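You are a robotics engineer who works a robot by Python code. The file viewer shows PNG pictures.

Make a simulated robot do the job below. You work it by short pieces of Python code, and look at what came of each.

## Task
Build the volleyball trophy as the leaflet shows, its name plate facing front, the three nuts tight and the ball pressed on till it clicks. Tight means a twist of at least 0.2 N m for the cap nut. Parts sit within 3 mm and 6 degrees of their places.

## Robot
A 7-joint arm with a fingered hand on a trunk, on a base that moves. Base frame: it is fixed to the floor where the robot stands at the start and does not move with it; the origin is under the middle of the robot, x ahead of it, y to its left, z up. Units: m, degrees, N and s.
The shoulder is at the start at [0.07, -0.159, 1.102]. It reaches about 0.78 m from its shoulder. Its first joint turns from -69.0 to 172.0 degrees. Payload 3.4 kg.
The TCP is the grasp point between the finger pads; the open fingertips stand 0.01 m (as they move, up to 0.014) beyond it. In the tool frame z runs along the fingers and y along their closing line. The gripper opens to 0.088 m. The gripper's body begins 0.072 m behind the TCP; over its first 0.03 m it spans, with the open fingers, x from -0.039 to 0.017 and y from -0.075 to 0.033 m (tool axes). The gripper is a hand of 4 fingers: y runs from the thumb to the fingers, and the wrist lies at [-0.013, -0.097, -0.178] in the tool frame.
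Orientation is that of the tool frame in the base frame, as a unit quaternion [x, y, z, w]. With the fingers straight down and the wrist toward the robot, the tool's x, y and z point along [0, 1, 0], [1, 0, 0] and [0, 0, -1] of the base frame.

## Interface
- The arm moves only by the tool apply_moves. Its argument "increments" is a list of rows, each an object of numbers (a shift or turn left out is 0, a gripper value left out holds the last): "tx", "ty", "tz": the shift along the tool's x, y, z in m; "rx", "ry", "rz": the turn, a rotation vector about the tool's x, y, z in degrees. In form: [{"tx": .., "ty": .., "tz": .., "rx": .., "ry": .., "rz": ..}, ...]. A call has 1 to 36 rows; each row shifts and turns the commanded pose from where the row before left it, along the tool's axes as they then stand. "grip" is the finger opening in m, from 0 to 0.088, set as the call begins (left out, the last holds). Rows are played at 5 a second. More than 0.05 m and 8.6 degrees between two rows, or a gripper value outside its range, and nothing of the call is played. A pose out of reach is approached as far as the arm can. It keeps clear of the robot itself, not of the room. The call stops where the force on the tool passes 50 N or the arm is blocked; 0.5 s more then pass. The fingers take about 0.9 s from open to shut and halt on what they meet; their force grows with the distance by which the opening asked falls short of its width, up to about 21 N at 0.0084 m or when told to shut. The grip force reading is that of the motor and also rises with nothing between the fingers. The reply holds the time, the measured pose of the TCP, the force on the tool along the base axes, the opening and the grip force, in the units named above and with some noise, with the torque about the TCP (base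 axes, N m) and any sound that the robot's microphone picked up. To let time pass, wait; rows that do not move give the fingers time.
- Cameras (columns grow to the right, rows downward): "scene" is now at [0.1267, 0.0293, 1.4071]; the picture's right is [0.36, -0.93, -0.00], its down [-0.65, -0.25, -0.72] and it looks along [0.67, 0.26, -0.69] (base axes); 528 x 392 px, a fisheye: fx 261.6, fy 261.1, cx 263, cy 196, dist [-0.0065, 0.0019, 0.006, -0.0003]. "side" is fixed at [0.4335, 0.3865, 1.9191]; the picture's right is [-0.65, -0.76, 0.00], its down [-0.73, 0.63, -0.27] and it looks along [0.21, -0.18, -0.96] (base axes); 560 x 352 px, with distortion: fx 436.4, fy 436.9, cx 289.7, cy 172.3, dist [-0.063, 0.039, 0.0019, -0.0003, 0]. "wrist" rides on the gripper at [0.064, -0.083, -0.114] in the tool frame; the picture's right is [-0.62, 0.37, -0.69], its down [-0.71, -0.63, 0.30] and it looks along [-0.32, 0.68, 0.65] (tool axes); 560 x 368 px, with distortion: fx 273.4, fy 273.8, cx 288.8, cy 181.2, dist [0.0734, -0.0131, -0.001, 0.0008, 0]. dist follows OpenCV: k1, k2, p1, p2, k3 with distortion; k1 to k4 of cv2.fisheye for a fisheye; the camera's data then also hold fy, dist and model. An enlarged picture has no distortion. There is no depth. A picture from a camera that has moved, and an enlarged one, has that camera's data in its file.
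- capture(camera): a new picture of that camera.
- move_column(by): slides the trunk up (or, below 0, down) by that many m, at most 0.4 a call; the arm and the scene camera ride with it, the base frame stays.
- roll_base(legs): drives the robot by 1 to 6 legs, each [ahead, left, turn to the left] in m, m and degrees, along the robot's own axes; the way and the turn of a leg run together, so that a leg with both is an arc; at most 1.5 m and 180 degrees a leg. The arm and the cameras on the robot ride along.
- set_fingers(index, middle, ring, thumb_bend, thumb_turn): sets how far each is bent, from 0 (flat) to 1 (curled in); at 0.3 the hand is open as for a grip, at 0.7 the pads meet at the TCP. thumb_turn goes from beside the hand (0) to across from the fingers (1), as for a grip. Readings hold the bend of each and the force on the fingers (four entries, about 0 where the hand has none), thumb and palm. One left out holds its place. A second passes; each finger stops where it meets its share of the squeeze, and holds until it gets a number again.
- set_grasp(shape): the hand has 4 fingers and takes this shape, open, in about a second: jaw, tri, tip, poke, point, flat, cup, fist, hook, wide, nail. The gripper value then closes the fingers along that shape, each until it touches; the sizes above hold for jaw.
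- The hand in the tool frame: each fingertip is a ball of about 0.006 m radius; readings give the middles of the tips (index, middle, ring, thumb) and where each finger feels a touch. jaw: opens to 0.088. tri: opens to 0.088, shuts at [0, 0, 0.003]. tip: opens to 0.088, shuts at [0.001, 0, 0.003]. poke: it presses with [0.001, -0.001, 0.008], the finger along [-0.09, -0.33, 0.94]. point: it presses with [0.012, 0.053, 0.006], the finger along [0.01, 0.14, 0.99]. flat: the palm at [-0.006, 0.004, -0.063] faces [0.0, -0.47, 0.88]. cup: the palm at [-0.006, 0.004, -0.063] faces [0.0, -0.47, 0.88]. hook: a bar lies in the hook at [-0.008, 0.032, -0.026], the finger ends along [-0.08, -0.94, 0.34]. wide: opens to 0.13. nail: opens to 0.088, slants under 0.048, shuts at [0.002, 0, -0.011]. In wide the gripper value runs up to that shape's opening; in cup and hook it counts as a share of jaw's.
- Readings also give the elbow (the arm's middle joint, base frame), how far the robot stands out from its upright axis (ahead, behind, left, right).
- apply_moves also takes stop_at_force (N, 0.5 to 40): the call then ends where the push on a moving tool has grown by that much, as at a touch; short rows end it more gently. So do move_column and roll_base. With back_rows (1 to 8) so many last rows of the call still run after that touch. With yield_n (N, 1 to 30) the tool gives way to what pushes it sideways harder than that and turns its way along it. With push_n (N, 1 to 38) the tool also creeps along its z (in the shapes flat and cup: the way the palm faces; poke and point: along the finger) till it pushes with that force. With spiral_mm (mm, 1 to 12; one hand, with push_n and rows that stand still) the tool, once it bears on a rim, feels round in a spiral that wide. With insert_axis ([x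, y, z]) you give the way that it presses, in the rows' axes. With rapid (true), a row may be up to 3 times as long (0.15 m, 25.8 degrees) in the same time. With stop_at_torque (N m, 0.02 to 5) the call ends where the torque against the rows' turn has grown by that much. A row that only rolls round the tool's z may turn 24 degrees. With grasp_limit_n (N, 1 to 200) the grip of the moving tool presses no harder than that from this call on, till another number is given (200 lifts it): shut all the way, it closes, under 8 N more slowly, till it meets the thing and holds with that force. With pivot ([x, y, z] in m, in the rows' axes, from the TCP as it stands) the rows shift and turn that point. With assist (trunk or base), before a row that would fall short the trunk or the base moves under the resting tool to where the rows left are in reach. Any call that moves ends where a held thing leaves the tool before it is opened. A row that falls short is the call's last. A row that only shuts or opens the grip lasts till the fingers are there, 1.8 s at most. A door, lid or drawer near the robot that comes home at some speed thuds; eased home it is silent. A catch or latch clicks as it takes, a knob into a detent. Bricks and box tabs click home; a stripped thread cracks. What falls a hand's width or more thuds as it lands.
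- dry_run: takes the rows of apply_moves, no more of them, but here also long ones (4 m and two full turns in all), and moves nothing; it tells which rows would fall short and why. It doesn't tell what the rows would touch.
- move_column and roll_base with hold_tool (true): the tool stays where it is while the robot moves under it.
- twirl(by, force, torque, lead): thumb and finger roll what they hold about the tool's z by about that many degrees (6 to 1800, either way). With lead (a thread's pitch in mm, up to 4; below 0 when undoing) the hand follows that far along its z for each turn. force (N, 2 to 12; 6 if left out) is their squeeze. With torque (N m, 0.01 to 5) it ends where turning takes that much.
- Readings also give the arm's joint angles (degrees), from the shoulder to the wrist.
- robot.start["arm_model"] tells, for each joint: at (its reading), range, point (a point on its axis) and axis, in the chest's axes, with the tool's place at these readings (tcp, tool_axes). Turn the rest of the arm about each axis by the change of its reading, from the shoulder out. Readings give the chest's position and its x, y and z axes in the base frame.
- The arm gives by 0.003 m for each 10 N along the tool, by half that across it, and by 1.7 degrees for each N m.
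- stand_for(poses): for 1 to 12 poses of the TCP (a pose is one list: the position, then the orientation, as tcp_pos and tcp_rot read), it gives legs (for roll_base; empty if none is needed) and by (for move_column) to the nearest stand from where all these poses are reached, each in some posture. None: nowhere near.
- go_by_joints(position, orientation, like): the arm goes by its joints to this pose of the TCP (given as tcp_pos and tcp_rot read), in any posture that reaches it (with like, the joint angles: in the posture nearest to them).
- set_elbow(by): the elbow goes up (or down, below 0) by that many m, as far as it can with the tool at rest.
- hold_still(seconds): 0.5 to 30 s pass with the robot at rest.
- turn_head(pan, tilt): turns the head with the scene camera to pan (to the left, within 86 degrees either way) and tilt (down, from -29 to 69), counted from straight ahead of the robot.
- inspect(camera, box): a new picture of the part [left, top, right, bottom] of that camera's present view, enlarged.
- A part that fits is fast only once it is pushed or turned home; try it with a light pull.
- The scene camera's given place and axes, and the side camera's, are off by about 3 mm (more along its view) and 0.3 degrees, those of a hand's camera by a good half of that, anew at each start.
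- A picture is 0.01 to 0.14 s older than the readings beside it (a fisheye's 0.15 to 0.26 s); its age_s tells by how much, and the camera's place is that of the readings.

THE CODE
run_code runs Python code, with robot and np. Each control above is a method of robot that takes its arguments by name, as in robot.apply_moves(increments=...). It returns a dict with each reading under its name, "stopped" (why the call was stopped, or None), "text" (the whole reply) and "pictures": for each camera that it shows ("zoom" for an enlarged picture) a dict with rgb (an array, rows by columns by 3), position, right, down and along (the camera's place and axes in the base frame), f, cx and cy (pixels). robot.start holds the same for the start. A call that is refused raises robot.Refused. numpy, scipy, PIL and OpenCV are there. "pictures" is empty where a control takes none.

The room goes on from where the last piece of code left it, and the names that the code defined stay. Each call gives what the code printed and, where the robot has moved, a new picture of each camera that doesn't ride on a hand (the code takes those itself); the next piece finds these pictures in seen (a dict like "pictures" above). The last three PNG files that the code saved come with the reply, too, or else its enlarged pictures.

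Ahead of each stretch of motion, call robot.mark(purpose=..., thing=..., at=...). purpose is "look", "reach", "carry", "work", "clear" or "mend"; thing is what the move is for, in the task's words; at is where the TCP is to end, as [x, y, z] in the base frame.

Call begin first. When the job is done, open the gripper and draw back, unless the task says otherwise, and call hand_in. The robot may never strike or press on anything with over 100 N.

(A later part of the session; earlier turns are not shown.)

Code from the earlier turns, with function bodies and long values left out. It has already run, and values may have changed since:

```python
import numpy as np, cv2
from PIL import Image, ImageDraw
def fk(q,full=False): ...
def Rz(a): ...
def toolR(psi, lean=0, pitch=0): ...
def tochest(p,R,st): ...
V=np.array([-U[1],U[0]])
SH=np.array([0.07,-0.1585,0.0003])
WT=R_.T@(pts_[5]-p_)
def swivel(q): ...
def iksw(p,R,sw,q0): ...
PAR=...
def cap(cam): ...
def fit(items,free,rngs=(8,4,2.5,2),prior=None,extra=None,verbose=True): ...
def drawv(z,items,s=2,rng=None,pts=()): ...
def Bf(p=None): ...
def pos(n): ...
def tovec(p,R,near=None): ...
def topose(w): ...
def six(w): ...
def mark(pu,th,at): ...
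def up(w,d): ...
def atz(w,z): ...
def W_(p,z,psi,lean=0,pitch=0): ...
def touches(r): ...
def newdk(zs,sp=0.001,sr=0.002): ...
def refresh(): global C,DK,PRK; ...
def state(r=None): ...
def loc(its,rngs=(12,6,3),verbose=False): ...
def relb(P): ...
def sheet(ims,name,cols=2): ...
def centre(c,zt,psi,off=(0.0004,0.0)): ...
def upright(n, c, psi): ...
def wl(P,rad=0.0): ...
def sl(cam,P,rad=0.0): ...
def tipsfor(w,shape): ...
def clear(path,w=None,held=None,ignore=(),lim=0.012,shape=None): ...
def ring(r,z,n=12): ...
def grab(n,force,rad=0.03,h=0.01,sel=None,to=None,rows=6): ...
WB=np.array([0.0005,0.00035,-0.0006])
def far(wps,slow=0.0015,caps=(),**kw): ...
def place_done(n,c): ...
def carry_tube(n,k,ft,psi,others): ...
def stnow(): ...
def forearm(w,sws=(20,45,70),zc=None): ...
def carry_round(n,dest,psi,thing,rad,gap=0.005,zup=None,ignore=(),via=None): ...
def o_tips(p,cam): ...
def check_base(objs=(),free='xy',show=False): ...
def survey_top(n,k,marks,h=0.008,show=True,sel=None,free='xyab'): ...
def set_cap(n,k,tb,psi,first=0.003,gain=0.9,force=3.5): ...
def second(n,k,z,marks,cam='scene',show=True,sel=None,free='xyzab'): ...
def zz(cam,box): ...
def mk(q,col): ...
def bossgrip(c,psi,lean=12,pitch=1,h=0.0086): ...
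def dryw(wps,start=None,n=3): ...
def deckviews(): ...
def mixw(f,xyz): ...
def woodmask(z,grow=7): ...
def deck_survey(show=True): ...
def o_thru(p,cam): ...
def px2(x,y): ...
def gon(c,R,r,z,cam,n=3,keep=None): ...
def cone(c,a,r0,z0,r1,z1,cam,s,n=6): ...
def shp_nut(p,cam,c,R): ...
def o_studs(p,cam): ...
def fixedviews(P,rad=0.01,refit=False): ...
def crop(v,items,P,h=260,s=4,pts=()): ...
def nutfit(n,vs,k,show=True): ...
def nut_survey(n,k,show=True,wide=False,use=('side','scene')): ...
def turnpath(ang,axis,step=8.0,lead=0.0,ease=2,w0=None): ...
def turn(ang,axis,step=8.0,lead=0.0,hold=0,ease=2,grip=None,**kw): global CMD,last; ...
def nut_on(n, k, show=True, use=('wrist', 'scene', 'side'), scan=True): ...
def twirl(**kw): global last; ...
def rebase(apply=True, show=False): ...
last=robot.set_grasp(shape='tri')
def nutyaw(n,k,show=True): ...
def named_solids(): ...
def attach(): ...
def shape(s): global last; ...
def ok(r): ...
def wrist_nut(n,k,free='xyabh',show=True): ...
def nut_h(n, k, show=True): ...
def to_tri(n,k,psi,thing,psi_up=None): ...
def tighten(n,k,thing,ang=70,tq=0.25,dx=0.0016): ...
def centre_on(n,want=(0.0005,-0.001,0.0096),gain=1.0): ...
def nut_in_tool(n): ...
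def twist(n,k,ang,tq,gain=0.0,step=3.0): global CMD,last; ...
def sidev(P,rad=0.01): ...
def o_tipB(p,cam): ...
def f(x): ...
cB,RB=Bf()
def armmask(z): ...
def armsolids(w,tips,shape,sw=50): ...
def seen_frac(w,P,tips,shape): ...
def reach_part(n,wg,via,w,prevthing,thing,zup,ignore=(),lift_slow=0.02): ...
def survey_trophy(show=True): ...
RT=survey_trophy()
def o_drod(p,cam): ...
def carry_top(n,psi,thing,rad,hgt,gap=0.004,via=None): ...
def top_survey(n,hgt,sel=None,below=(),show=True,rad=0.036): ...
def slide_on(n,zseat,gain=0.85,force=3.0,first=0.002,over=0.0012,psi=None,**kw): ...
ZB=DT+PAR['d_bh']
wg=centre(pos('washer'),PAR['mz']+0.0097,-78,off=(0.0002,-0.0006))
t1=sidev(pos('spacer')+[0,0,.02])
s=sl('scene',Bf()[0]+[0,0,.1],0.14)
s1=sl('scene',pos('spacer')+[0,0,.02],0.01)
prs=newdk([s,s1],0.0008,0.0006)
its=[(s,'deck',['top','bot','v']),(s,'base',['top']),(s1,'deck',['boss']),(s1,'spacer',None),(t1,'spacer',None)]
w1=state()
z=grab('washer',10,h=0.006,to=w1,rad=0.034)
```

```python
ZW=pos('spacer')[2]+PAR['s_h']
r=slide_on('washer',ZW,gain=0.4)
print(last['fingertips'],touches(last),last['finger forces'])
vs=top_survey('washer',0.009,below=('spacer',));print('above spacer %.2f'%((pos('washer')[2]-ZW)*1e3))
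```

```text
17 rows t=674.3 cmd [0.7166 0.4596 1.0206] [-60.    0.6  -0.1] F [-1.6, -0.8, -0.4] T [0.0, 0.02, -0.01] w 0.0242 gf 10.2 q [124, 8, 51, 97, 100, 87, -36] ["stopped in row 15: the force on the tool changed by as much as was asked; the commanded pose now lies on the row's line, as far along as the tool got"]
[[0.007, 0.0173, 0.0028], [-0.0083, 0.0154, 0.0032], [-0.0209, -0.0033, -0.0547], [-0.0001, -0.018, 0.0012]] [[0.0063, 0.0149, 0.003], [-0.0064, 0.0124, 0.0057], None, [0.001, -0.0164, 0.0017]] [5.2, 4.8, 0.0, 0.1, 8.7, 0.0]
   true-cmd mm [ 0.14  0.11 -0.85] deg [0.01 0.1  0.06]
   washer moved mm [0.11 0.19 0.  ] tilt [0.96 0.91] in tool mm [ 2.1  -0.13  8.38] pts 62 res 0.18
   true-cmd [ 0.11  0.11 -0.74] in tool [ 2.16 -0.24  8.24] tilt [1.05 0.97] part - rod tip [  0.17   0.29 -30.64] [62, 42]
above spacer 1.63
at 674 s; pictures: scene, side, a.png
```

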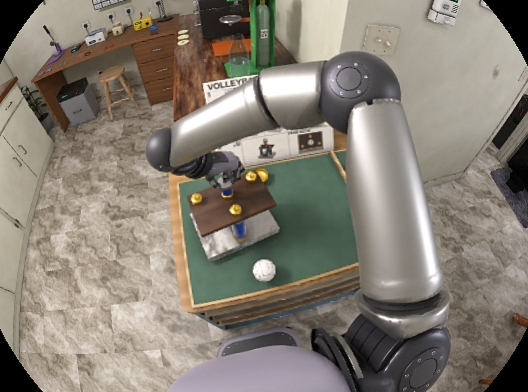

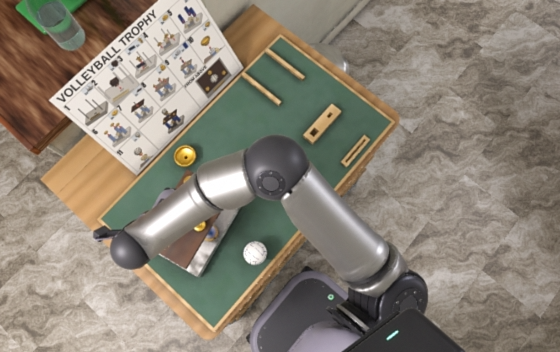

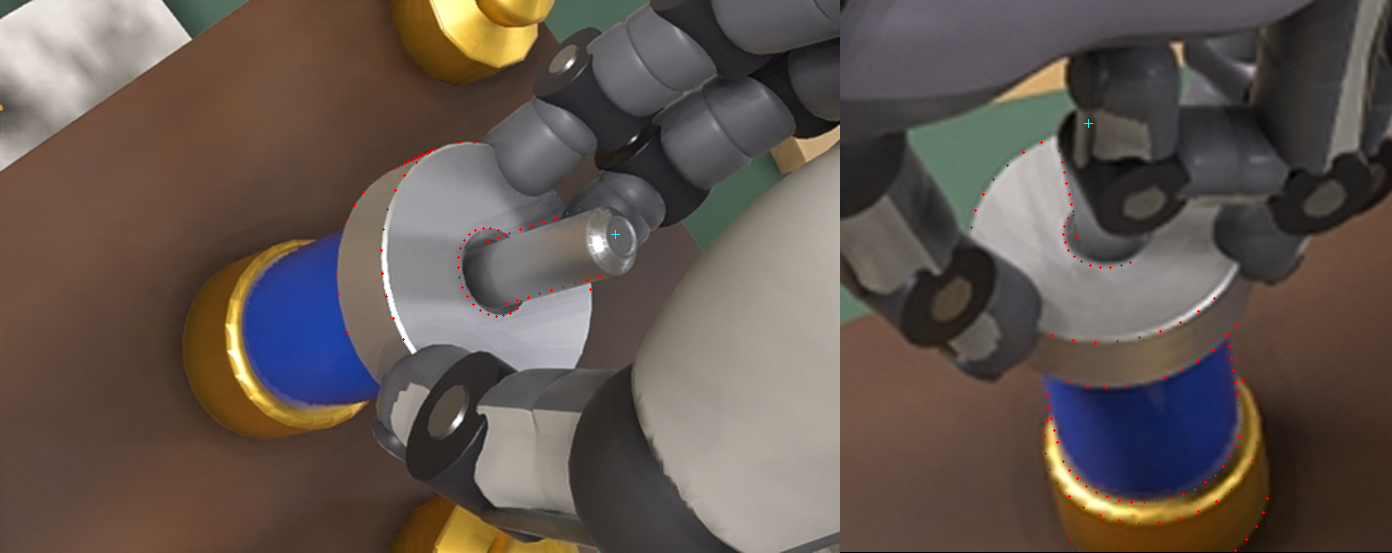

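```python
place_done('washer',np.r_[pos('deck')[:2],ZW+0.0003])
def rimgrip(c,h,psi,lean=0,pitch=0,off=(0.0003,-0.0005)):
    R=toolR(psi,lean,pitch);return np.r_[np.r_[c[:2],c[2]+h]-R@[off[0],off[1],0.003],psi,lean,pitch]
for ps,ln in ((35,0),(45,0),(55,0),(35,8),(45,8),(55,8)):
    wg=rimgrip(pos('cup'),0.019,ps,ln);print(ps,ln,end=' ');clear([up(wg,.12),wg],0.072,lim=0.035,shape='tri',ignore=('cup',));forearm(wg,sws=(20,))
    print('    ',dryw([up(C,.06),atz(wg,1.03),wg],n=4)[:150])
v=V_cup[1];crop(v,[(v,'cup',None)],pos('cup')+[0,0,.015],h=400,s=5).save('a.png')
```

```text
35 0    clearance: rodR-camera 6mm@1.0, capM-camera -11mm@1.0, tube3-camera -2mm@1.0, nut3-camera -0mm@1.0, deck-camera -16mm@1.0, leaflet-middle 29mm@1.0 (1 rows)
   wrist dist 0.509 forearm ['20:deck 54']
     every row is in reach
45 0    clearance: rodR-camera 26mm@1.0, capM-camera 9mm@1.0, tube3-camera 14mm@1.0, nut3-camera 18mm@1.0, deck-camera 3mm@1.0, leaflet-middle 32mm@1.0 (1 rows)
   wrist dist 0.520 forearm ['20:deck 67']
     would fall short: row 8, 9, 10, 11, 12 (row 8: joint 7 at its end (1 is at the shoulder); short by 0.011 m and 7.0 degrees; another posture of the arm
55 0    clearance: capM-camera 28mm@1.0, tube3-camera 33mm@1.0, deck-camera 23mm@1.0 (1 rows)
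   wrist dist 0.533 forearm ['20:deck 79']
     would fall short: row 8, 9, 10, 11, 12 (row 8: joint 7 at its end (1 is at the shoulder); short by 0.025 m and 15.0 degrees; another posture of the ar
35 8    clearance: rodR-camera 23mm@1.0, capM-camera 7mm@1.0, tube3-camera 16mm@1.0, nut3-camera 13mm@1.0, deck-camera 2mm@1.0, leaflet-middle 27mm@1.0 (1 rows)
   wrist dist 0.522 forearm ['20:deck 74']
     would fall short: row 8, 9, 10, 11, 12 (row 8: joint 7 at its end (1 is at the shoulder); short by 0.004 m and 2.0 degrees; another posture of the arm
45 8    clearance: capM-camera 25mm@1.0, tube3-camera 31mm@1.0, nut3-camera 31mm@1.0, deck-camera 20mm@1.0, leaflet-middle 30mm@1.0 (1 rows)
   wrist dist 0.537 forearm ['20:deck 87']
     would fall short: row 8, 9, 10, 11, 12 (row 8: joint 7 at its end (1 is at the shoulder); short by 0.017 m and 10.0 degrees; another posture of the ar
55 8    clearance: leaflet-middle 34mm@1.0 (1 rows)
   wrist dist 0.553 forearm ['20:deck 97']
     would fall short: row 8, 9, 10, 11, 12 (row 8: joint 7 at its end (1 is at the shoulder); short by 0.029 m and 17.0 degrees; another posture of the ar
at 674 s; pictures: scene, side, a.png
```

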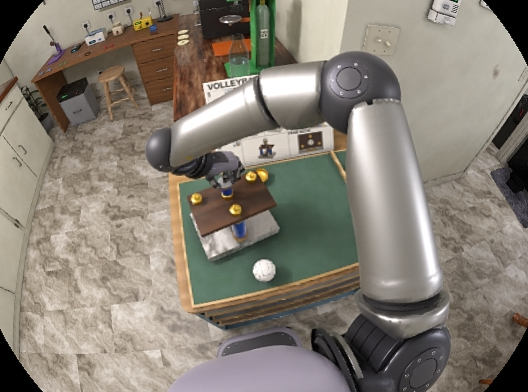

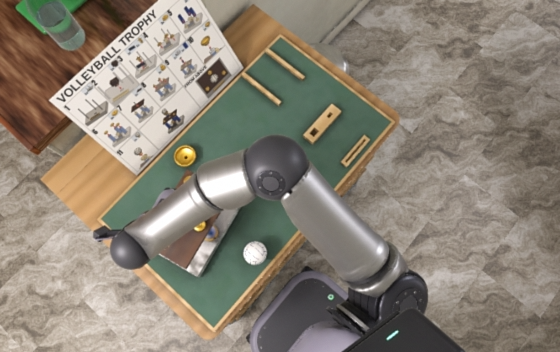

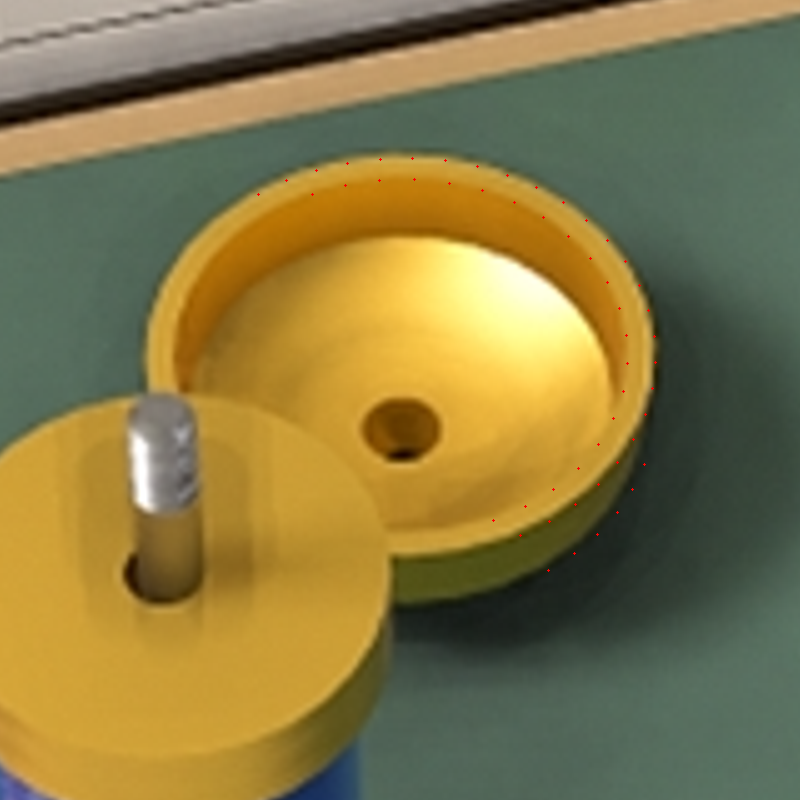

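```python
am=robot.start['arm_model'];print([j['range'] for j in am['joints']] if 'joints' in am else am.keys())
st=stnow();print(st)
q0=np.array([110,45,35,85,70,20,-130.])
for zc in (1.2,1.1):
  for ps,ln in ((45,8),(55,0),(50,5),(30,20),(20,25)):
    wg=rimgrip(pos('cup'),0.019,ps,ln);pc,Rc=tochest(*topose(wg),(st[0],st[1],st[2],zc));out=[]
    for sw in (20,50,80,110):
        for sgn in (1,):
            q,e=iksw(pc,Rc,sw*sgn,q0);out.append('%d:%s%s'%(sw,np.round(q).astype(int).tolist(),'' if e<.05 else '!'))
    print(zc,ps,ln,*out)
print(swivel(np.array(last['joint angles'])),swivel(np.array([97,45,39,84,52,16,-114.])),swivel(np.array([128,43,33,110,95,18,-155.])))
```

```text
dict_keys(['at', 'range', 'point', 'axis', 'slides', 'tcp', 'tool_axes'])
(0.2378, 0.415, np.float64(8.975307565153182), 1.1984)
1.2 45 8 20:[95, 17, 17, 53, 33, -29, -79] 50:[87, 29, 47, 53, 161, 27, -231] 80:[73, 35, 82, 53, 118, 36, -212] 110:[57, 32, 117, 53, -93, -48, -28]
1.2 55 0 20:[96, 17, 17, 55, 32, -27, -90] 50:[88, 29, 47, 55, 158, 26, -240] 80:[73, 35, 81, 55, 114, 35, -221] 110:[57, 33, 117, 55, -95, -49, -38]
1.2 50 5 20:[95, 17, 17, 53, 31, -30, -83] 50:[87, 28, 47, 53, 161, 28, -236] 80:[73, 34, 81, 53, 118, 37, -218] 110:[57, 32, 117, 53, -92, -49, -34]
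1.2 30 20 20:[94, 19, 17, 53, 42, -29, -70] 50:[86, 31, 48, 53, 170, 25, -223] 80:[71, 36, 83, 53, 123, 33, -200] 110:[55, 34, 119, 53, 91, 45, -194]
1.2 20 25 20:[95, 20, 17, 58, 55, -24, -73] 50:[86, 33, 47, 58, 174, 18, -217] 80:[70, 39, 83, 58, 118, 26, -186] 110:[51, 36, 120, 58, 87, 40, -180]
1.1 45 8 20:[113, 19, 14, 66, 207, 30, -250] 50:[104, 33, 43, 66, 153, 30, -218] 80:[86, 41, 79, 66, 113, 42, -200] 110:[64, 39, 118, 66, 85, 58, -196]
1.1 55 0 20:[114, 18, 14, 68, 205, 29, -261] 50:[105, 33, 42, 68, 150, 30, -227] 80:[86, 41, 78, 68, 110, 42, -209] 110:[64, 39, 118, 68, 83, 58, -207]
1.1 50 5 20:[113, 18, 14, 66, 205, 31, -254] 50:[104, 33, 43, 66, 153, 31, -224] 80:[86, 41, 79, 66, 113, 43, -206] 110:[65, 39, 118, 66, 86, 59, -202]
1.1 30 20 20:[112, 21, 13, 67, 216, 29, -242] 50:[103, 36, 42, 67, 160, 27, -207] 80:[84, 44, 79, 67, 116, 38, -185] 110:[62, 41, 120, 67, 87, 54, -180]
1.1 20 25 20:[114, 22, 12, 72, 227, 24, -242] 50:[105, 38, 41, 72, 159, 20, -197] 80:[84, 47, 79, 72, 110, 33, -169] 110:[58, 44, 121, 72, 83, 50, -166]
43.9594406749536 49.835533720660464 51.81438181104643
at 674 s; pictures: none, as the robot has not moved
```

```python
print(am['range'])
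def qat(w,st,sw=50,q0=q0):
    pc,Rc=tochest(*topose(w),st);q,e=iksw(pc,Rc,sw,q0);return '%s%s'%(np.round(q).astype(int).tolist(),'' if e<.05 else '!')
for d in (0.10,0.15,0.20,0.25):
    s2=(st[0]-d*V[0],st[1]-d*V[1],st[2],st[3])
    for ps,ln,pt in ((55,0,0),(50,3,3),(55,0,3)):
        wg=rimgrip(pos('cup'),0.019,ps,ln,pt);Sh=Rz(s2[2])@SH+[s2[0],s2[1],s2[3]];Wr=wg[:3]+toolR(*wg[3:])@WT
        print(d,ps,ln,pt,'dist %.3f'%np.linalg.norm(Wr-Sh),qat(wg,s2,50),qat(wg,s2,70),qat(up(wg,.15),s2,50))
for ps,ln,pt in ((55,0,0),(50,3,3),(55,0,3),(45,3,4)):
    wg=rimgrip(pos('cup'),0.019,ps,ln,pt);clear([up(wg,.12),wg],0.072,lim=0.035,shape='tri',ignore=('cup',));print(dryw([up(C,.06),atz(wg,1.03),wg],n=4)[:150])
t=cap('side');Image.fromarray(zz('side',[230,180,480,337])['rgb']).resize((1120,704),Image.BICUBIC).save('a.png')
```

```text
[[-66.0, 170.0], [-23.0, 147.0], [-147.0, 147.0], [2.0, 144.0], [-164.0, 164.0], [-115.0, 115.0], [-172.0, 172.0]]
0.1 55 0 0 dist 0.531 [89, 18, 46, 57, 145, 20, -219] [80, 23, 67, 57, 114, 27, -205] [110, 23, 45, 71, 138, 29, -204]
0.1 50 3 3 dist 0.536 [89, 16, 47, 54, 141, 24, -209] [80, 21, 67, 54, 113, 31, -198] [110, 22, 46, 68, 136, 33, -197]
0.1 55 0 3 dist 0.536 [89, 16, 46, 54, 142, 24, -215] [81, 21, 67, 54, 113, 31, -204] [110, 21, 46, 68, 137, 34, -203]
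0.15 55 0 0 dist 0.537 [88, 11, 46, 53, 140, 20, -210] [80, 16, 66, 53, 110, 27, -197] [109, 17, 48, 69, 133, 29, -196]
0.15 50 3 3 dist 0.542 [88, 9, 47, 50, 137, 24, -201] [80, 14, 66, 50, 110, 31, -191] [108, 15, 48, 66, 133, 33, -189]
0.15 55 0 3 dist 0.542 [88, 9, 47, 50, 138, 24, -207] [80, 14, 66, 50, 111, 31, -197] [108, 15, 48, 66, 133, 34, -196]
0.2 55 0 0 dist 0.547 [86, 3, 46, 47, 137, 21, -203] [80, 7, 65, 47, 109, 27, -193] [107, 10, 50, 64, 130, 30, -189]
0.2 50 3 3 dist 0.553 [85, 1, 47, 43, 136, 25, -196] [79, 5, 66, 43, 110, 31, -188] [106, 8, 50, 60, 130, 34, -184]
0.2 55 0 3 dist 0.553 [85, 1, 47, 43, 137, 26, -203] [79, 5, 66, 43, 111, 32, -195] [106, 8, 50, 60, 131, 35, -190]
0.25 55 0 0 dist 0.562 [83, -7, 46, 36, 138, 24, -202] [78, -3, 65, 36, 112, 29, -194] [104, 2, 52, 56, 129, 32, -185]
0.25 50 3 3 dist 0.568 [81, -9, 46, 29, 139, 30, -197] [77, -6, 65, 29, 115, 34, -192] [103, 0, 52, 52, 130, 37, -181]
0.25 55 0 3 dist 0.569 [81, -10, 46, 28, 140, 30, -203] [77, -7, 65, 28, 116, 34, -198] [103, -1, 52, 52, 130, 37, -187]
   clearance: capM-camera 28mm@1.0, tube3-camera 33mm@1.0, deck-camera 23mm@1.0 (1 rows)
would fall short: row 8, 9, 10, 11, 12 (row 8: joint 7 at its end (1 is at the shoulder); short by 0.025 m and 15.0 degrees; another posture of the ar
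   clearance: capM-camera 20mm@1.0, tube3-camera 27mm@1.0, nut3-camera 27mm@1.0, deck-camera 15mm@1.0, leaflet-middle 32mm@1.0 (1 rows)
would fall short: row 8, 9, 10, 11, 12 (row 8: joint 7 at its end (1 is at the shoulder); short by 0.022 m and 13.0 degrees; another posture of the ar
   clearance: capM-camera 24mm@1.0, tube3-camera 30mm@1.0, nut3-camera 31mm@1.0, deck-camera 19mm@1.0 (1 rows)
would fall short: row 8, 9, 10, 11, 12 (row 8: joint 7 at its end (1 is at the shoulder); short by 0.025 m and 15.0 degrees; another posture of the ar
   clearance: rodR-camera 26mm@1.0, capM-camera 11mm@1.0, tube3-camera 19mm@1.0, nut3-camera 17mm@1.0, deck-camera 5mm@1.0, leaflet-middle 30mm@1.0 (1 rows)
would fall short: row 8, 9, 10, 11, 12 (row 8: joint 7 at its end (1 is at the shoulder); short by 0.016 m and 9.0 degrees; another posture of the arm
at 674 s; pictures: scene, side, a.png
```

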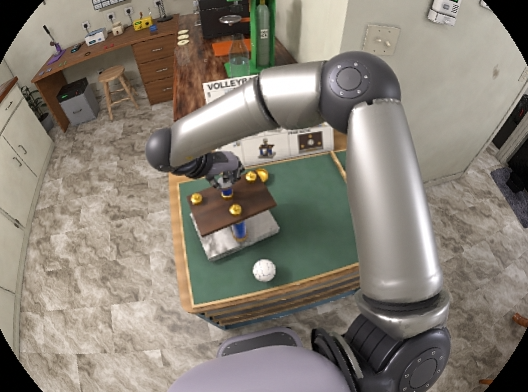

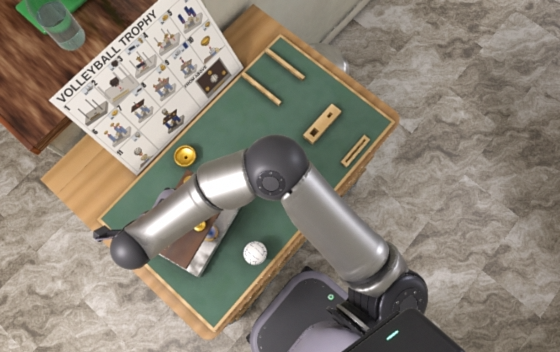

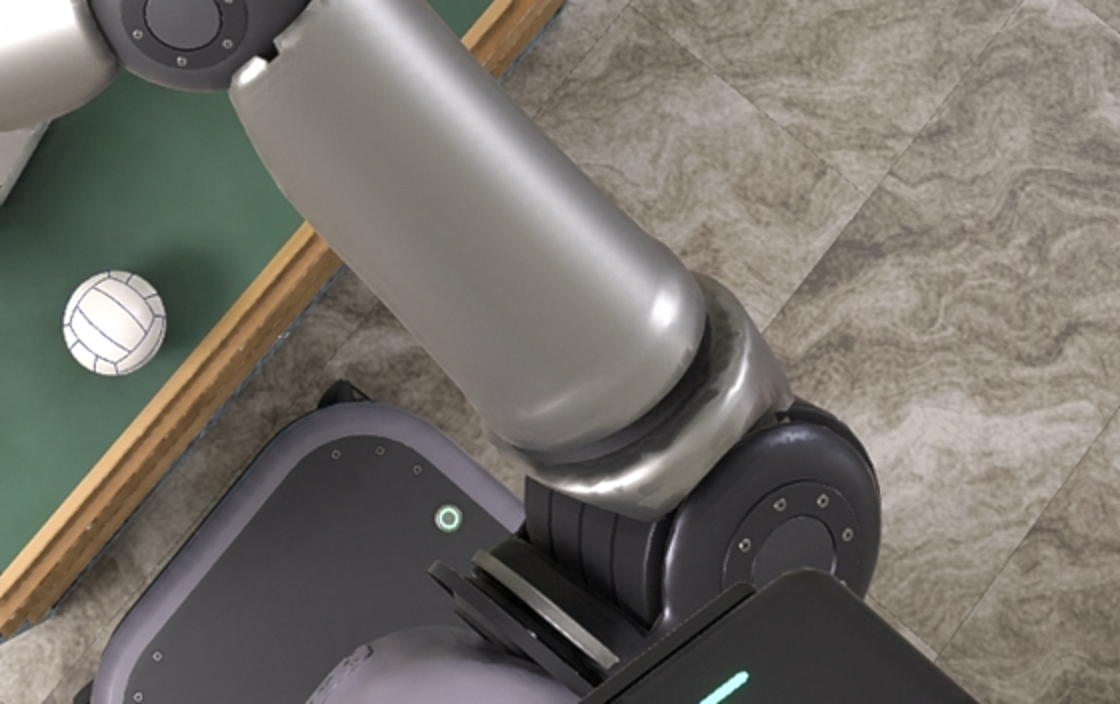

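```python
for ps,ln,pt in ((-50,0,0),(-60,0,0),(-70,0,0),(-60,-5,0),(-60,0,4),(-50,-8,4)):
    wg=rimgrip(pos('cup'),0.019,ps,ln,pt);print(ps,ln,pt,end=' ');clear([up(wg,.12),wg],0.072,lim=0.035,shape='tri',ignore=('cup',));forearm(wg)
st=stnow()
def world_of(q,st=st):
    p,R=fk(q);Rs=Rz(st[2]);p0,R0=tochest(np.zeros(3),np.eye(3),st);return R0.T@(p-p0),R0.T@R
qn=np.array(last['joint angles']);print(tovec(*world_of(qn),near=-60),C)
wg=rimgrip(pos('cup'),0.019,56,0,0)
for sw in (20,35,50):
    for dz in (0,.06,.12): print(sw,dz,qat(up(wg,dz),st,sw,np.array([95,25,30,55,0,-26,-70.])),end=' ')
    print()
```

```text
-50 0 0    clearance: marble-thumb 18mm@1.0, rodR-palm 17mm@1.0, capM-palm 6mm@1.0, tube3-palm 14mm@1.0, nut3-palm 7mm@1.0, washer-palm 32mm@1.0, deck-palm -2mm@1.0 (1 rows)
   wrist dist 0.534 forearm ['20:nut3 5', '45:nut3 1', '70:nut3 -3']
-60 0 0    clearance: marble-thumb 25mm@1.0, rodR-palm 29mm@1.0, capM-palm 16mm@1.0, tube3-palm 21mm@1.0, nut3-palm 20mm@1.0, deck-palm 8mm@1.0 (1 rows)
   wrist dist 0.549 forearm ['20:nut3 13', '45:nut3 9', '70:nut3 3']
-70 0 0    clearance: marble-thumb 33mm@1.0, capM-palm 25mm@1.0, tube3-palm 29mm@1.0, nut3-palm 32mm@1.0, deck-palm 19mm@1.0 (1 rows)
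   wrist dist 0.564 forearm ['20:deckrod 11', '45:nut3 13', '70:nut3 8']
-60 -5 0    clearance: marble-thumb 26mm@1.0, capM-palm 27mm@1.0, tube3-palm 31mm@1.0, nut3-palm 33mm@1.0, deck-palm 20mm@1.0 (1 rows)
   wrist dist 0.563 forearm ['20:deckrod 13', '45:nut3 13', '70:nut3 8']
-60 0 4    clearance: marble-thumb 26mm@1.0, rodR-palm 32mm@1.0, capM-palm 20mm@1.0, tube3-palm 25mm@1.0, nut3-palm 22mm@1.0, deck-palm 11mm@1.0 (1 rows)
   wrist dist 0.549 forearm ['20:nut3 16', '45:nut3 13', '70:nut3 8']
-50 -8 4    clearance: marble-thumb 19mm@1.0, capM-palm 29mm@1.0, tube3-palm 34mm@1.0, nut3-palm 32mm@1.0, deck-palm 20mm@1.0 (1 rows)
   wrist dist 0.558 forearm ['20:nut3 19', '45:nut3 16', '70:nut3 11']
[  0.7174   0.4601   1.0212 -59.7756   0.5209  -0.0319] [  0.7166   0.4596   1.0206 -60.0001   0.6446  -0.1385]
20 0 [96, 17, 17, 55, 31, -28, -91] 20 0.06 [107, 18, 15, 64, 28, -28, -86] 20 0.12 [117, 18, 13, 69, 23, -31, -79] 
35 0 [93, 23, 31, 55, 5, -26, -77] 35 0.06 [104, 25, 29, 64, 1, -27, -69] 35 0.12 [113, 26, 27, 69, -3, -30, -63] 
50 0 [88, 28, 47, 55, -22, -27, -61] 50 0.06 [99, 32, 44, 64, -27, -28, -53] 50 0.12 [108, 33, 42, 69, -29, -32, -47]
at 674 s; pictures: none, as the robot has not moved
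```

```python
def qsol(w,sw,q0): 
    q,e=iksw(*tochest(*topose(w),st),sw,np.array(q0,float));assert e<.05;return q
def jline(qa,qb,wa,wb,n=14):
    P=[];near=wa[3]
    for t in np.linspace(0,1,n): w=tovec(*world_of(qa+(qb-qa)*t),near=near);near=w[3];P.append(w)
    P=np.array(P);t=np.linspace(0,1,n)[:,None];return P+(1-t)*(wa-P[0])+t*(wb-P[-1])
w0=C+np.r_[WB,0,0,0];a=atz(w0,1.085);a[4:]=0;hv=up(wg,0.135)
qa=qsol(a,44,qn);qb=qsol(hv,45,[108,33,42,69,-29,-32,-47]);print(qa,qb)
J=jline(qa,qb,a,hv);print(np.round(J,3))
wp=list(J[:-1])+[hv,up(wg,0.04),wg];kw=dict(blend=[0.02]+[0.03]*(len(wp)-1),caps=[(up(w0,0.025),0.016)],slow=0.002,wmax=7.5)
path=far(wp,only=True,**kw);res=clear(path[2:],0.072,lim=0.04,ignore=('cup',))
```

```text
[130.0741   9.4811  54.9192  95.4816 104.9195  92.5654 -41.8228] [112.2187  31.0683  36.1732  69.2676 -21.1785 -31.9153 -50.7465]
[[  0.717   0.46    1.085 -60.      0.      0.   ]
 [  0.768   0.473   1.085 -54.545  10.211   0.713]
 [  0.815   0.484   1.091 -48.12   19.332  -0.531]
 [  0.855   0.493   1.101 -41.084  26.871  -3.576]
 [  0.887   0.501   1.112 -33.584  32.379  -8.026]
 [  0.911   0.507   1.121 -25.512  35.497 -13.307]
 [  0.926   0.511   1.125 -16.569  35.955 -18.698]
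 [  0.934   0.512   1.123  -6.42   33.618 -23.353]
 [  0.935   0.509   1.112   5.023  28.667 -26.34 ]
 [  0.93    0.499   1.094  17.293  21.854 -26.799]
 [  0.921   0.482   1.068  29.354  14.491 -24.21 ]
 [  0.909   0.455   1.036  40.108   7.936 -18.572]
 [  0.894   0.418   1.002  48.98    3.022 -10.308]
 [  0.876   0.371   0.969  56.      0.      0.   ]]
32 every row is in reach
   clearance: capM-camera 30mm@30.0, tube3-camera 35mm@30.0, nut3-camera 38mm@26.8, spacer-thumb 30mm@0.0, washer-thumb 21mm@0.0, deck-camera 25mm@28.0, deckrod-ring 20mm@0.0, leaflet-middle 7mm@14.2 (30 rows)
at 674 s; pictures: scene, side
```

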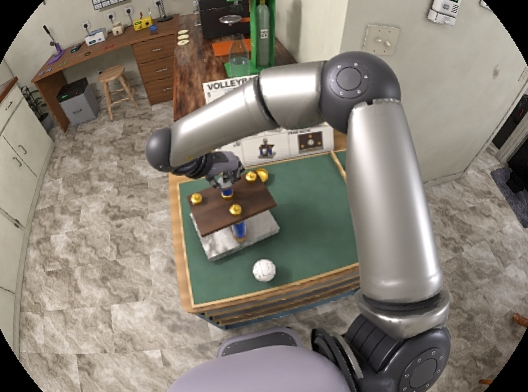

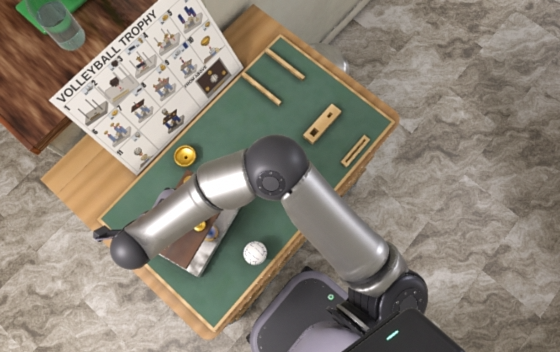

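```python
cands={}
for xy_,zz_,ps in (((.80,.33),1.04,0),((.80,.30),1.02,15),((.82,.30),1.0,25),((.78,.30),1.0,25)):
    v=six(W_(xy_,zz_,ps));qa=qsol(v,48,[120,40,35,95,85,25,-120]);hv=up(wg,0.11);qb=qsol(hv,45,[108,33,42,69,-29,-32,-47])
    J=jline(qa,qb,v,hv,9);print(np.round(qa),'max tilt',np.round(np.abs(J[:,4:]).max(0),1),'max x %.3f'%J[:,0].max())
    wp=[a]+list(J)+[up(wg,0.04),wg];kw=dict(blend=[0.025,0.06]+[0.03]*(len(wp)-2),caps=[(up(w0,0.025),0.016)],slow=0.002,wmax=7.8)
    path=far(wp,only=True,**kw);res=clear(path[2:],0.072,lim=0.045,ignore=('cup',));cands[(xy_,ps)]=(wp,kw,J)
```

```text
[ 139.   39.   30.  110.   77.   43. -101.] max tilt [ 5.7 23. ] max x 0.905
28 every row is in reach
   clearance: capM-camera 30mm@26.0, tube3-camera 35mm@26.0, nut3-camera 38mm@22.8, spacer-thumb 30mm@0.0, washer-thumb 21mm@0.0, deck-camera 25mm@24.0, deckrod-ring 20mm@0.0, leaflet-middle 37mm@26.0, nut2-thumb 44mm@0.0 (26 rows)
[ 141.   45.   22.  109.   82.   29. -124.] max tilt [ 0.7 21. ] max x 0.898
28 every row is in reach
   clearance: capM-camera 30mm@26.0, tube3-camera 35mm@26.0, nut3-camera 38mm@22.8, spacer-thumb 30mm@0.0, washer-thumb 21mm@0.0, deck-camera 25mm@24.0, deckrod-ring 20mm@0.0, leaflet-middle 37mm@26.0, nut2-thumb 44mm@0.0 (26 rows)
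[ 134.   45.   24.  101.   96.   23. -148.] max tilt [ 3.6 21.2] max x 0.908
28 every row is in reach
   clearance: capM-camera 30mm@26.0, tube3-camera 35mm@26.0, nut3-camera 38mm@23.5, spacer-thumb 31mm@0.0, washer-thumb 21mm@0.0, deck-camera 25mm@24.0, deckrod-thumb 16mm@4.5, leaflet-middle 37mm@26.0, nut2-thumb 44mm@0.0 (26 rows)
[ 142.   47.   18.  112.   83.   22. -135.] max tilt [ 2.3 19.2] max x 0.886
28 every row is in reach
   clearance: capM-camera 30mm@26.0, tube3-camera 35mm@26.0, nut3-camera 38mm@22.8, spacer-thumb 30mm@0.0, washer-thumb 21mm@0.0, deck-camera 25mm@24.0, deckrod-thumb 20mm@4.5, leaflet-middle 37mm@26.0, nut2-thumb 44mm@0.0 (26 rows)
at 674 s; pictures: scene, side
```

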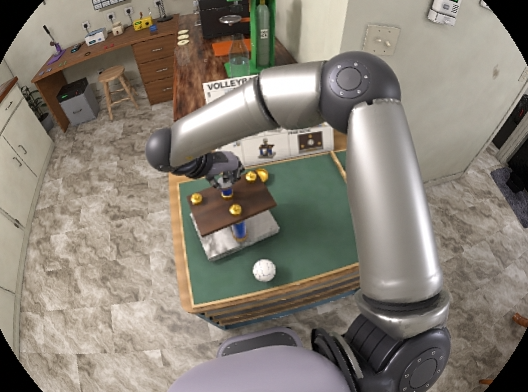

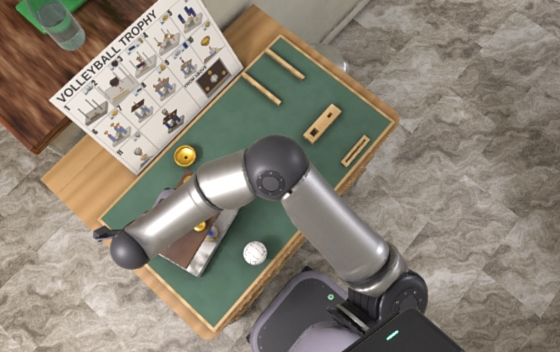

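```python
wp,kw,J=cands[((.80,.33),0)];wp=wp[:-2];kw=dict(kw);kw['slow']=0;kw['blend']=kw['blend'][:len(wp)-1];kw['ease']=2.5
mark('clear','silver washer',a);mark('reach','gold cup',wg)
ok(far(wp,grip=0.072,pre=2,**kw))
z=wl(pos('cup')+[0,0,.015],0.045);zb=wl([pos('cup'),Bf()[0]+RB@[.076,-.1,0]],0.05)
print(last['elbow'],last['tcp_pos'])
sheet([drawv(z,[(z,'cup',None)],1.4),Image.fromarray(cap('wrist')['rgb']).resize((784,515),Image.BICUBIC)],'a.png')
```

```text
25 rows t=680.8 cmd [0.8753 0.3706 0.9446] [56. -0.  0.] F [0.4, 1.1, 0.2] T [0.0, -0.01, -0.02] w 0.0725 gf 0.0 q [117, 10, 1, 68, 46, -35, -92] []
[0.5945, 0.2637, 1.2973] [0.8754, 0.3682, 0.944]
at 681 s; pictures: scene, side, a.png
```

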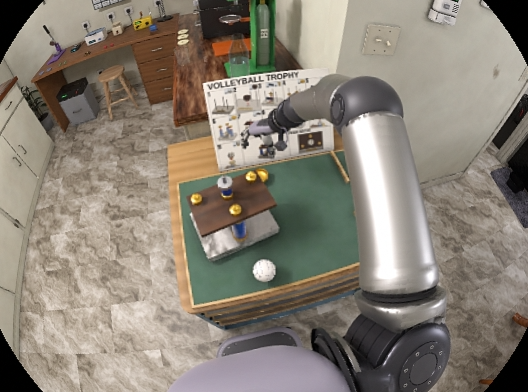

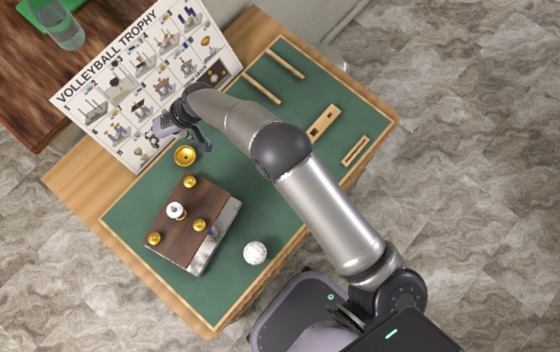

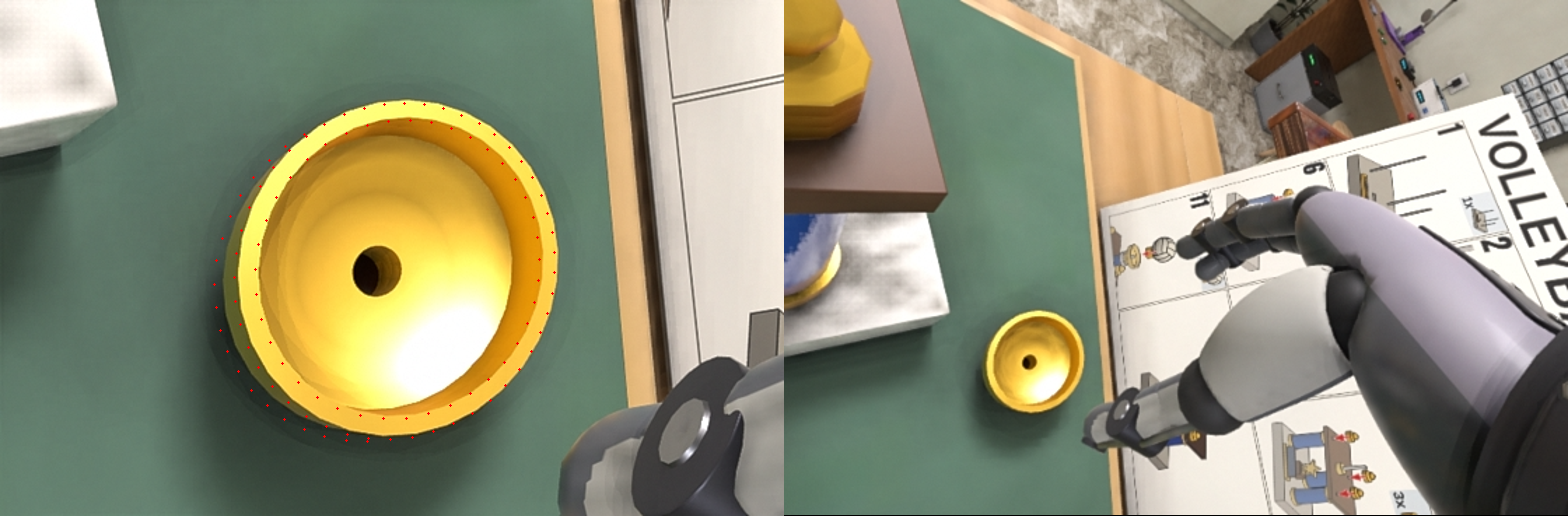

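```python
srcS=open('lib11.py').read();srcS=srcS[srcS.index('def solids'):srcS.index('def handsolids')]
srcS=srcS.replace("(p['n_r']-.0004,0,p['n_h']),(.008,0,.026)","(p['n_r']-.0012,0,p['n_h']-.0003),(.002,0,.022)").replace("cy('cup',(p['u_r'],p['u_b'],p['u_b']+.001),(.012,0,.008))","cy('cup',(.011,0,.004),(.010,0,.005))");exec(srcS)
t=sidev(pos('cup')+[0,0,.02],0.03);t['hand']=False;vsn=V_cup[1];vsn.pop('hand',None)
zb=wl([pos('cup'),Bf()[0]+RB@[.076,-.1,0],pos('nut3')],0.03)
PAR['u_b']=0.017
its=[(z,'cup',None),(t,'cup',None),(zb,'base',['top']),(zb,'deck',['top','bot'])]
loc([(z,'cup',['top','inner'])]+its[2:],rngs=(8,4))
fit(its,['cupx','cupy','u_h','u_r','u_i','u_b','u_d','u_o']+list(PRK),rngs=(6,4,2.5,2),prior=PRK)
t1=sidev(pos('washer'));s=sl('scene',Bf()[0]+[0,0,.1],0.14);s1=sl('scene',pos('washer'),0.01);prs=newdk([s,s1],0.0008,0.0006)
for q in (t1,s,s1): q['hand']=False
it2=[(s,'deck',['top','bot','v']),(s,'base',['top']),(s1,'deck',['boss']),(s1,'spacer',['bot','s1','s2']),(s1,'washer',None),(t1,'washer',None)]
fit(it2,['washerx','washery','washerz']+list(prs),rngs=(4,2.5),prior=prs,verbose=False);print('washer',relb(pos('washer')-pos('spacer')-[0,0,PAR['s_h']]))
sheet([drawv(z,its,1.4),crop(t,its,pos('cup')+[0,0,.02],h=257,s=2.6),crop(s1,it2,pos('washer'),h=250,s=3.5),crop(vsn,[(vsn,'cup',None)],pos('cup')+[0,0,.015],h=250,s=4)],'a.png')
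```

```text
true-cmd mm [ 0.26 -0.29 -0.9 ] deg [0.05 0.03 0.01]
wrist/cup:119,0.13 side/cup:120,0.11 wrist/base:8,0.74 wrist/deck:6,0.75
cupx=0.8754(0.14) cupy=0.3706(0.03) u_h=0.0231(0.33) u_r=0.0279(0.03) u_i=0.0249(0.03) u_b=0.0164(0.36) u_d=0.0092(0.36) u_o=0.0044(0.03) e187_0=0.0003(0.10) e187_1=-0.0003(0.08) e187_2=-0.0012(0.20) e187_3=0.0003(0.56) e187_4=0.0002(0.58) e187_5=0.0000(0.58)
washer [-0.09  0.02  1.27]
at 681 s; pictures: a.png
```

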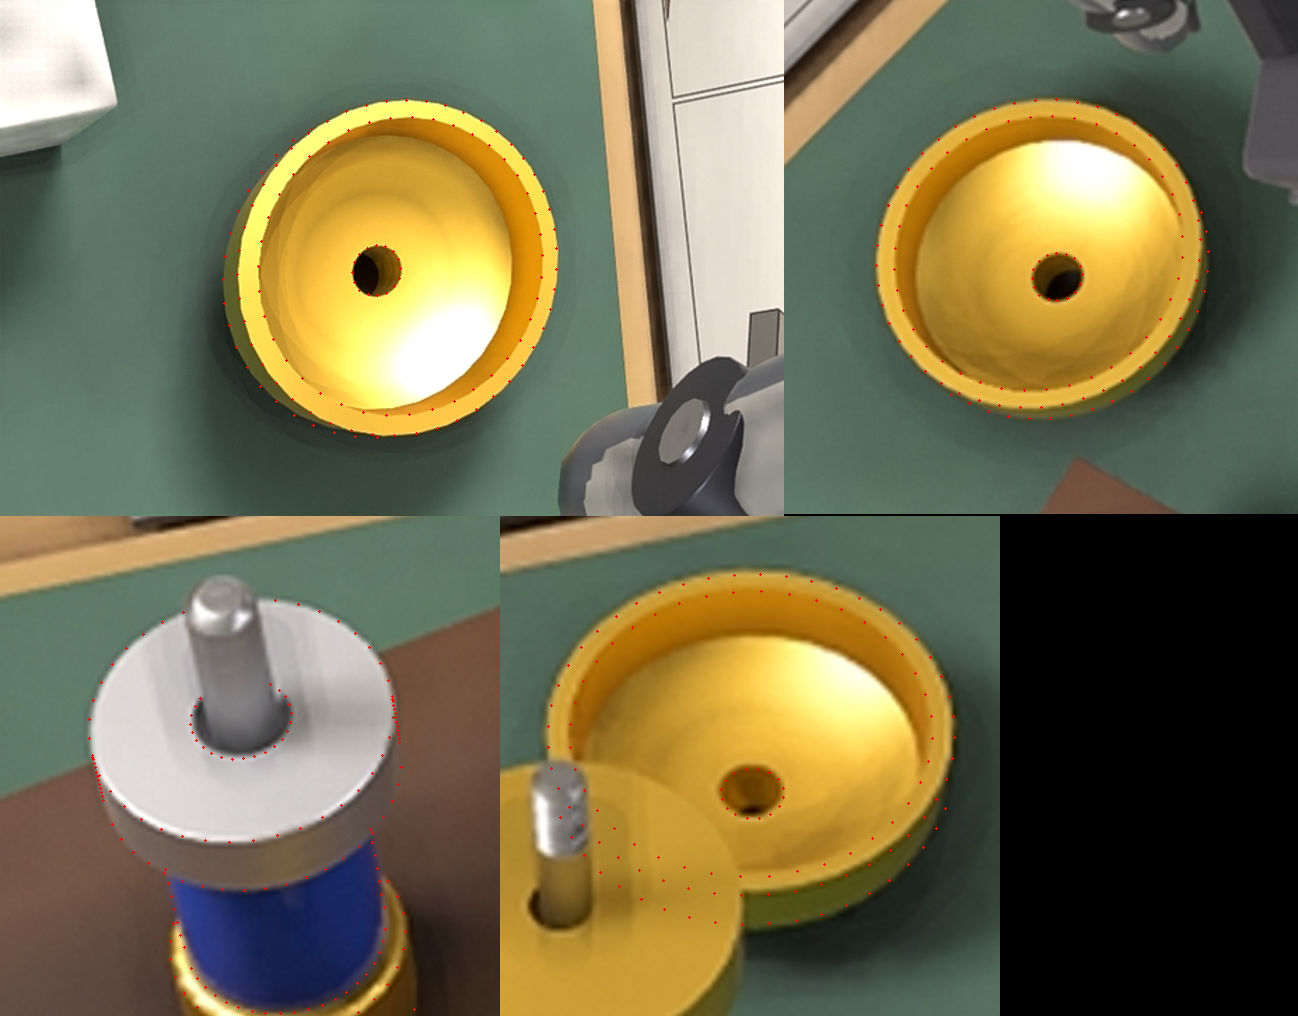

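```python
wg=rimgrip(pos('cup'),0.0198,56,0,0)
ok(far([wg],slow=0.002,hold=1,ease=2.5,vmax=0.03))
z=wl(pos('cup')+[0,0,.015],0.045);zb=wl([pos('cup'),Bf()[0]+RB@[.076,-.1,0]],0.05)
loc([(z,'cup',None),(zb,'base',['top'])],rngs=(12,6,3),verbose=True)
print(np.round(toolR(wg[3]).T@(state()-wg)[:3]*1e3,2),last['fingertips'],last['finger forces'])
sheet([drawv(z,[(z,'cup',None)],1.4),Image.fromarray(cap('wrist')['rgb']).resize((784,515),Image.BICUBIC)],'a.png')
```

```text
9 rows t=682.7 cmd [0.8753 0.3705 0.8356] [56. -0. -0.] F [0.0, 0.2, -0.7] T [-0.03, 0.0, 0.01] w 0.0725 gf 0.0 q [98, 11, 6, 55, 49, -32, -98] []
wrist/cup:87,0.15 wrist/base:10,2.26
e189_0=0.0014(0.07) e189_1=-0.0002(0.05) e189_2=-0.0009(0.10) e189_3=-0.0000(0.58) e189_4=0.0003(0.57) e189_5=-0.0005(0.54)
   true-cmd mm [ 1.35 -0.2  -0.93] deg [-0.    0.02 -0.03]
[-0.89 -0.01  0.31] [[0.0064, 0.0419, 0.0026], [-0.0067, 0.0419, 0.003], [-0.0208, -0.0062, -0.0468], [0.0, -0.0428, 0.0025]] [0.1, 0.0, 0.0, 0.0, 0.0, 0.0]
at 683 s; pictures: scene, side, a.png
```

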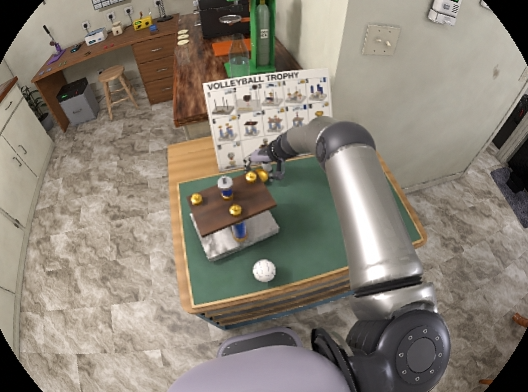

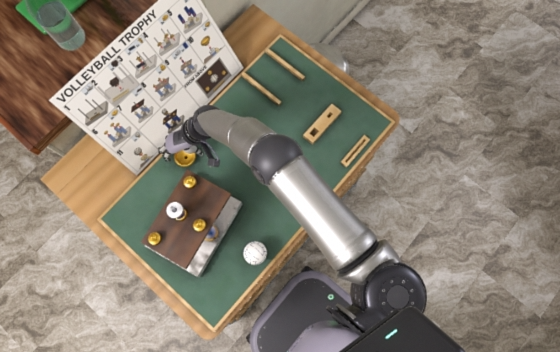

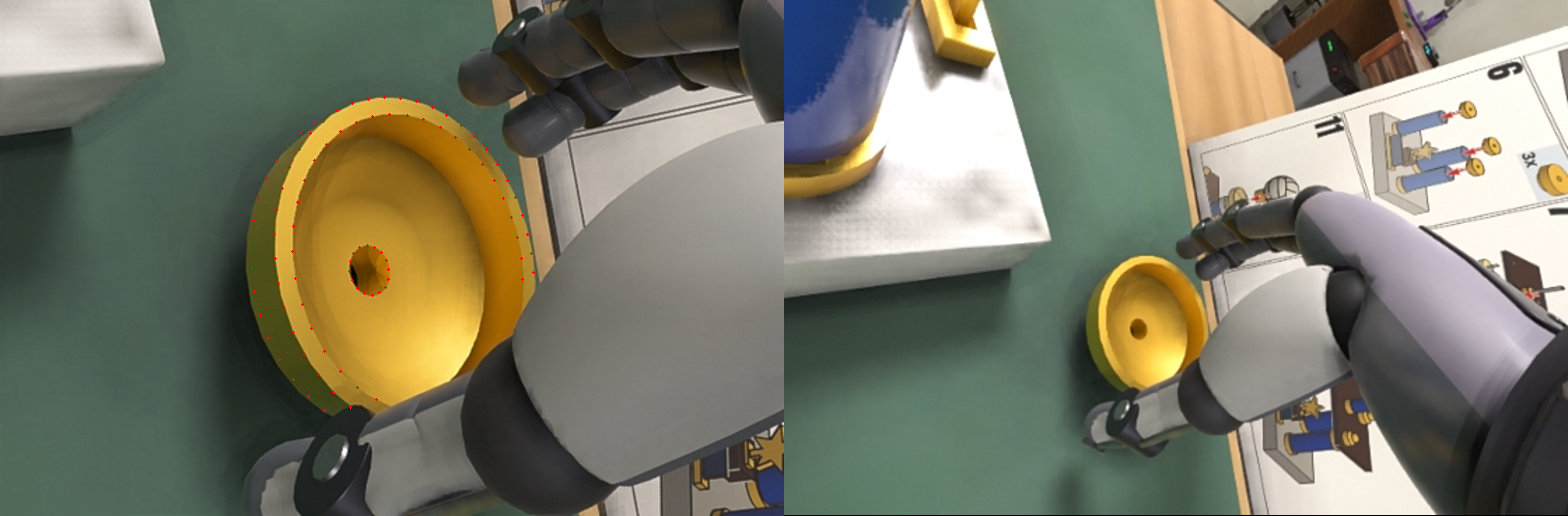

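```python
w1=state();w1[:3]+=toolR(56)@[0.0008,0,0]
z=grab('cup',9,h=0.015,to=w1,rad=0.045)
drawv(z,[(z,'cup',None)],2).save('a.png')
w0=state();qn=np.array(last['joint angles']);st=stnow();print(swivel(qn))
CUPPTS=ring(.028,.0235)+ring(.028,.016)+ring(.012,0)
for ps in (-60,-30,56):
    wt=upright('cup',RT,ps);print(ps,wt,seen_frac(up(wt,.004),np.array([RT+q for q in ring(.028,.027)+ring(.012,.004)+ring(.017,-.023)]),tipsfor(.05,'tri'),'tri'))
```

```text
7 rows t=685.3 cmd [0.8748 0.371  0.8356] [56. -0. -0.] F [-0.3, -0.5, -0.1] T [0.01, -0.06, 0.01] w 0.0478 gf 9.3 q [98, 11, 6, 55, 49, -31, -98] ['mean force: [-0.02, -0.04, 0.17]']
   cup moved mm [-0.02  0.02  0.  ] tilt [0.76 0.7 ] in tool mm [ 0.58 -0.54 22.49] pts 69 res 0.23
    [[0.0081, 0.0293, 0.0025], [-0.0069, 0.0292, 0.0035], [-0.0212, -0.0045, -0.0539], [-0.0003, -0.0318, 0.0034]] [[0.007, 0.0244, 0.0034], [-0.0061, 0.025, 0.0024], None, [0.0008, -0.0278, 0.0022]] [4.5, 4.3, 0.0, 0.0, 8.9, 0.0]
8.42221215842234
-60 [  0.7186   0.46     1.0648 -60.      -1.0059   0.2517] [0.86 0.  ]
-30 [  0.7189   0.4602   1.0648 -30.      -1.0059   0.2517] [0.72 0.  ]
56 [ 0.719   0.4611  1.0648 56.     -1.0059  0.2517] [0.69 0.53]
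at 685 s; pictures: scene, side, a.png
```

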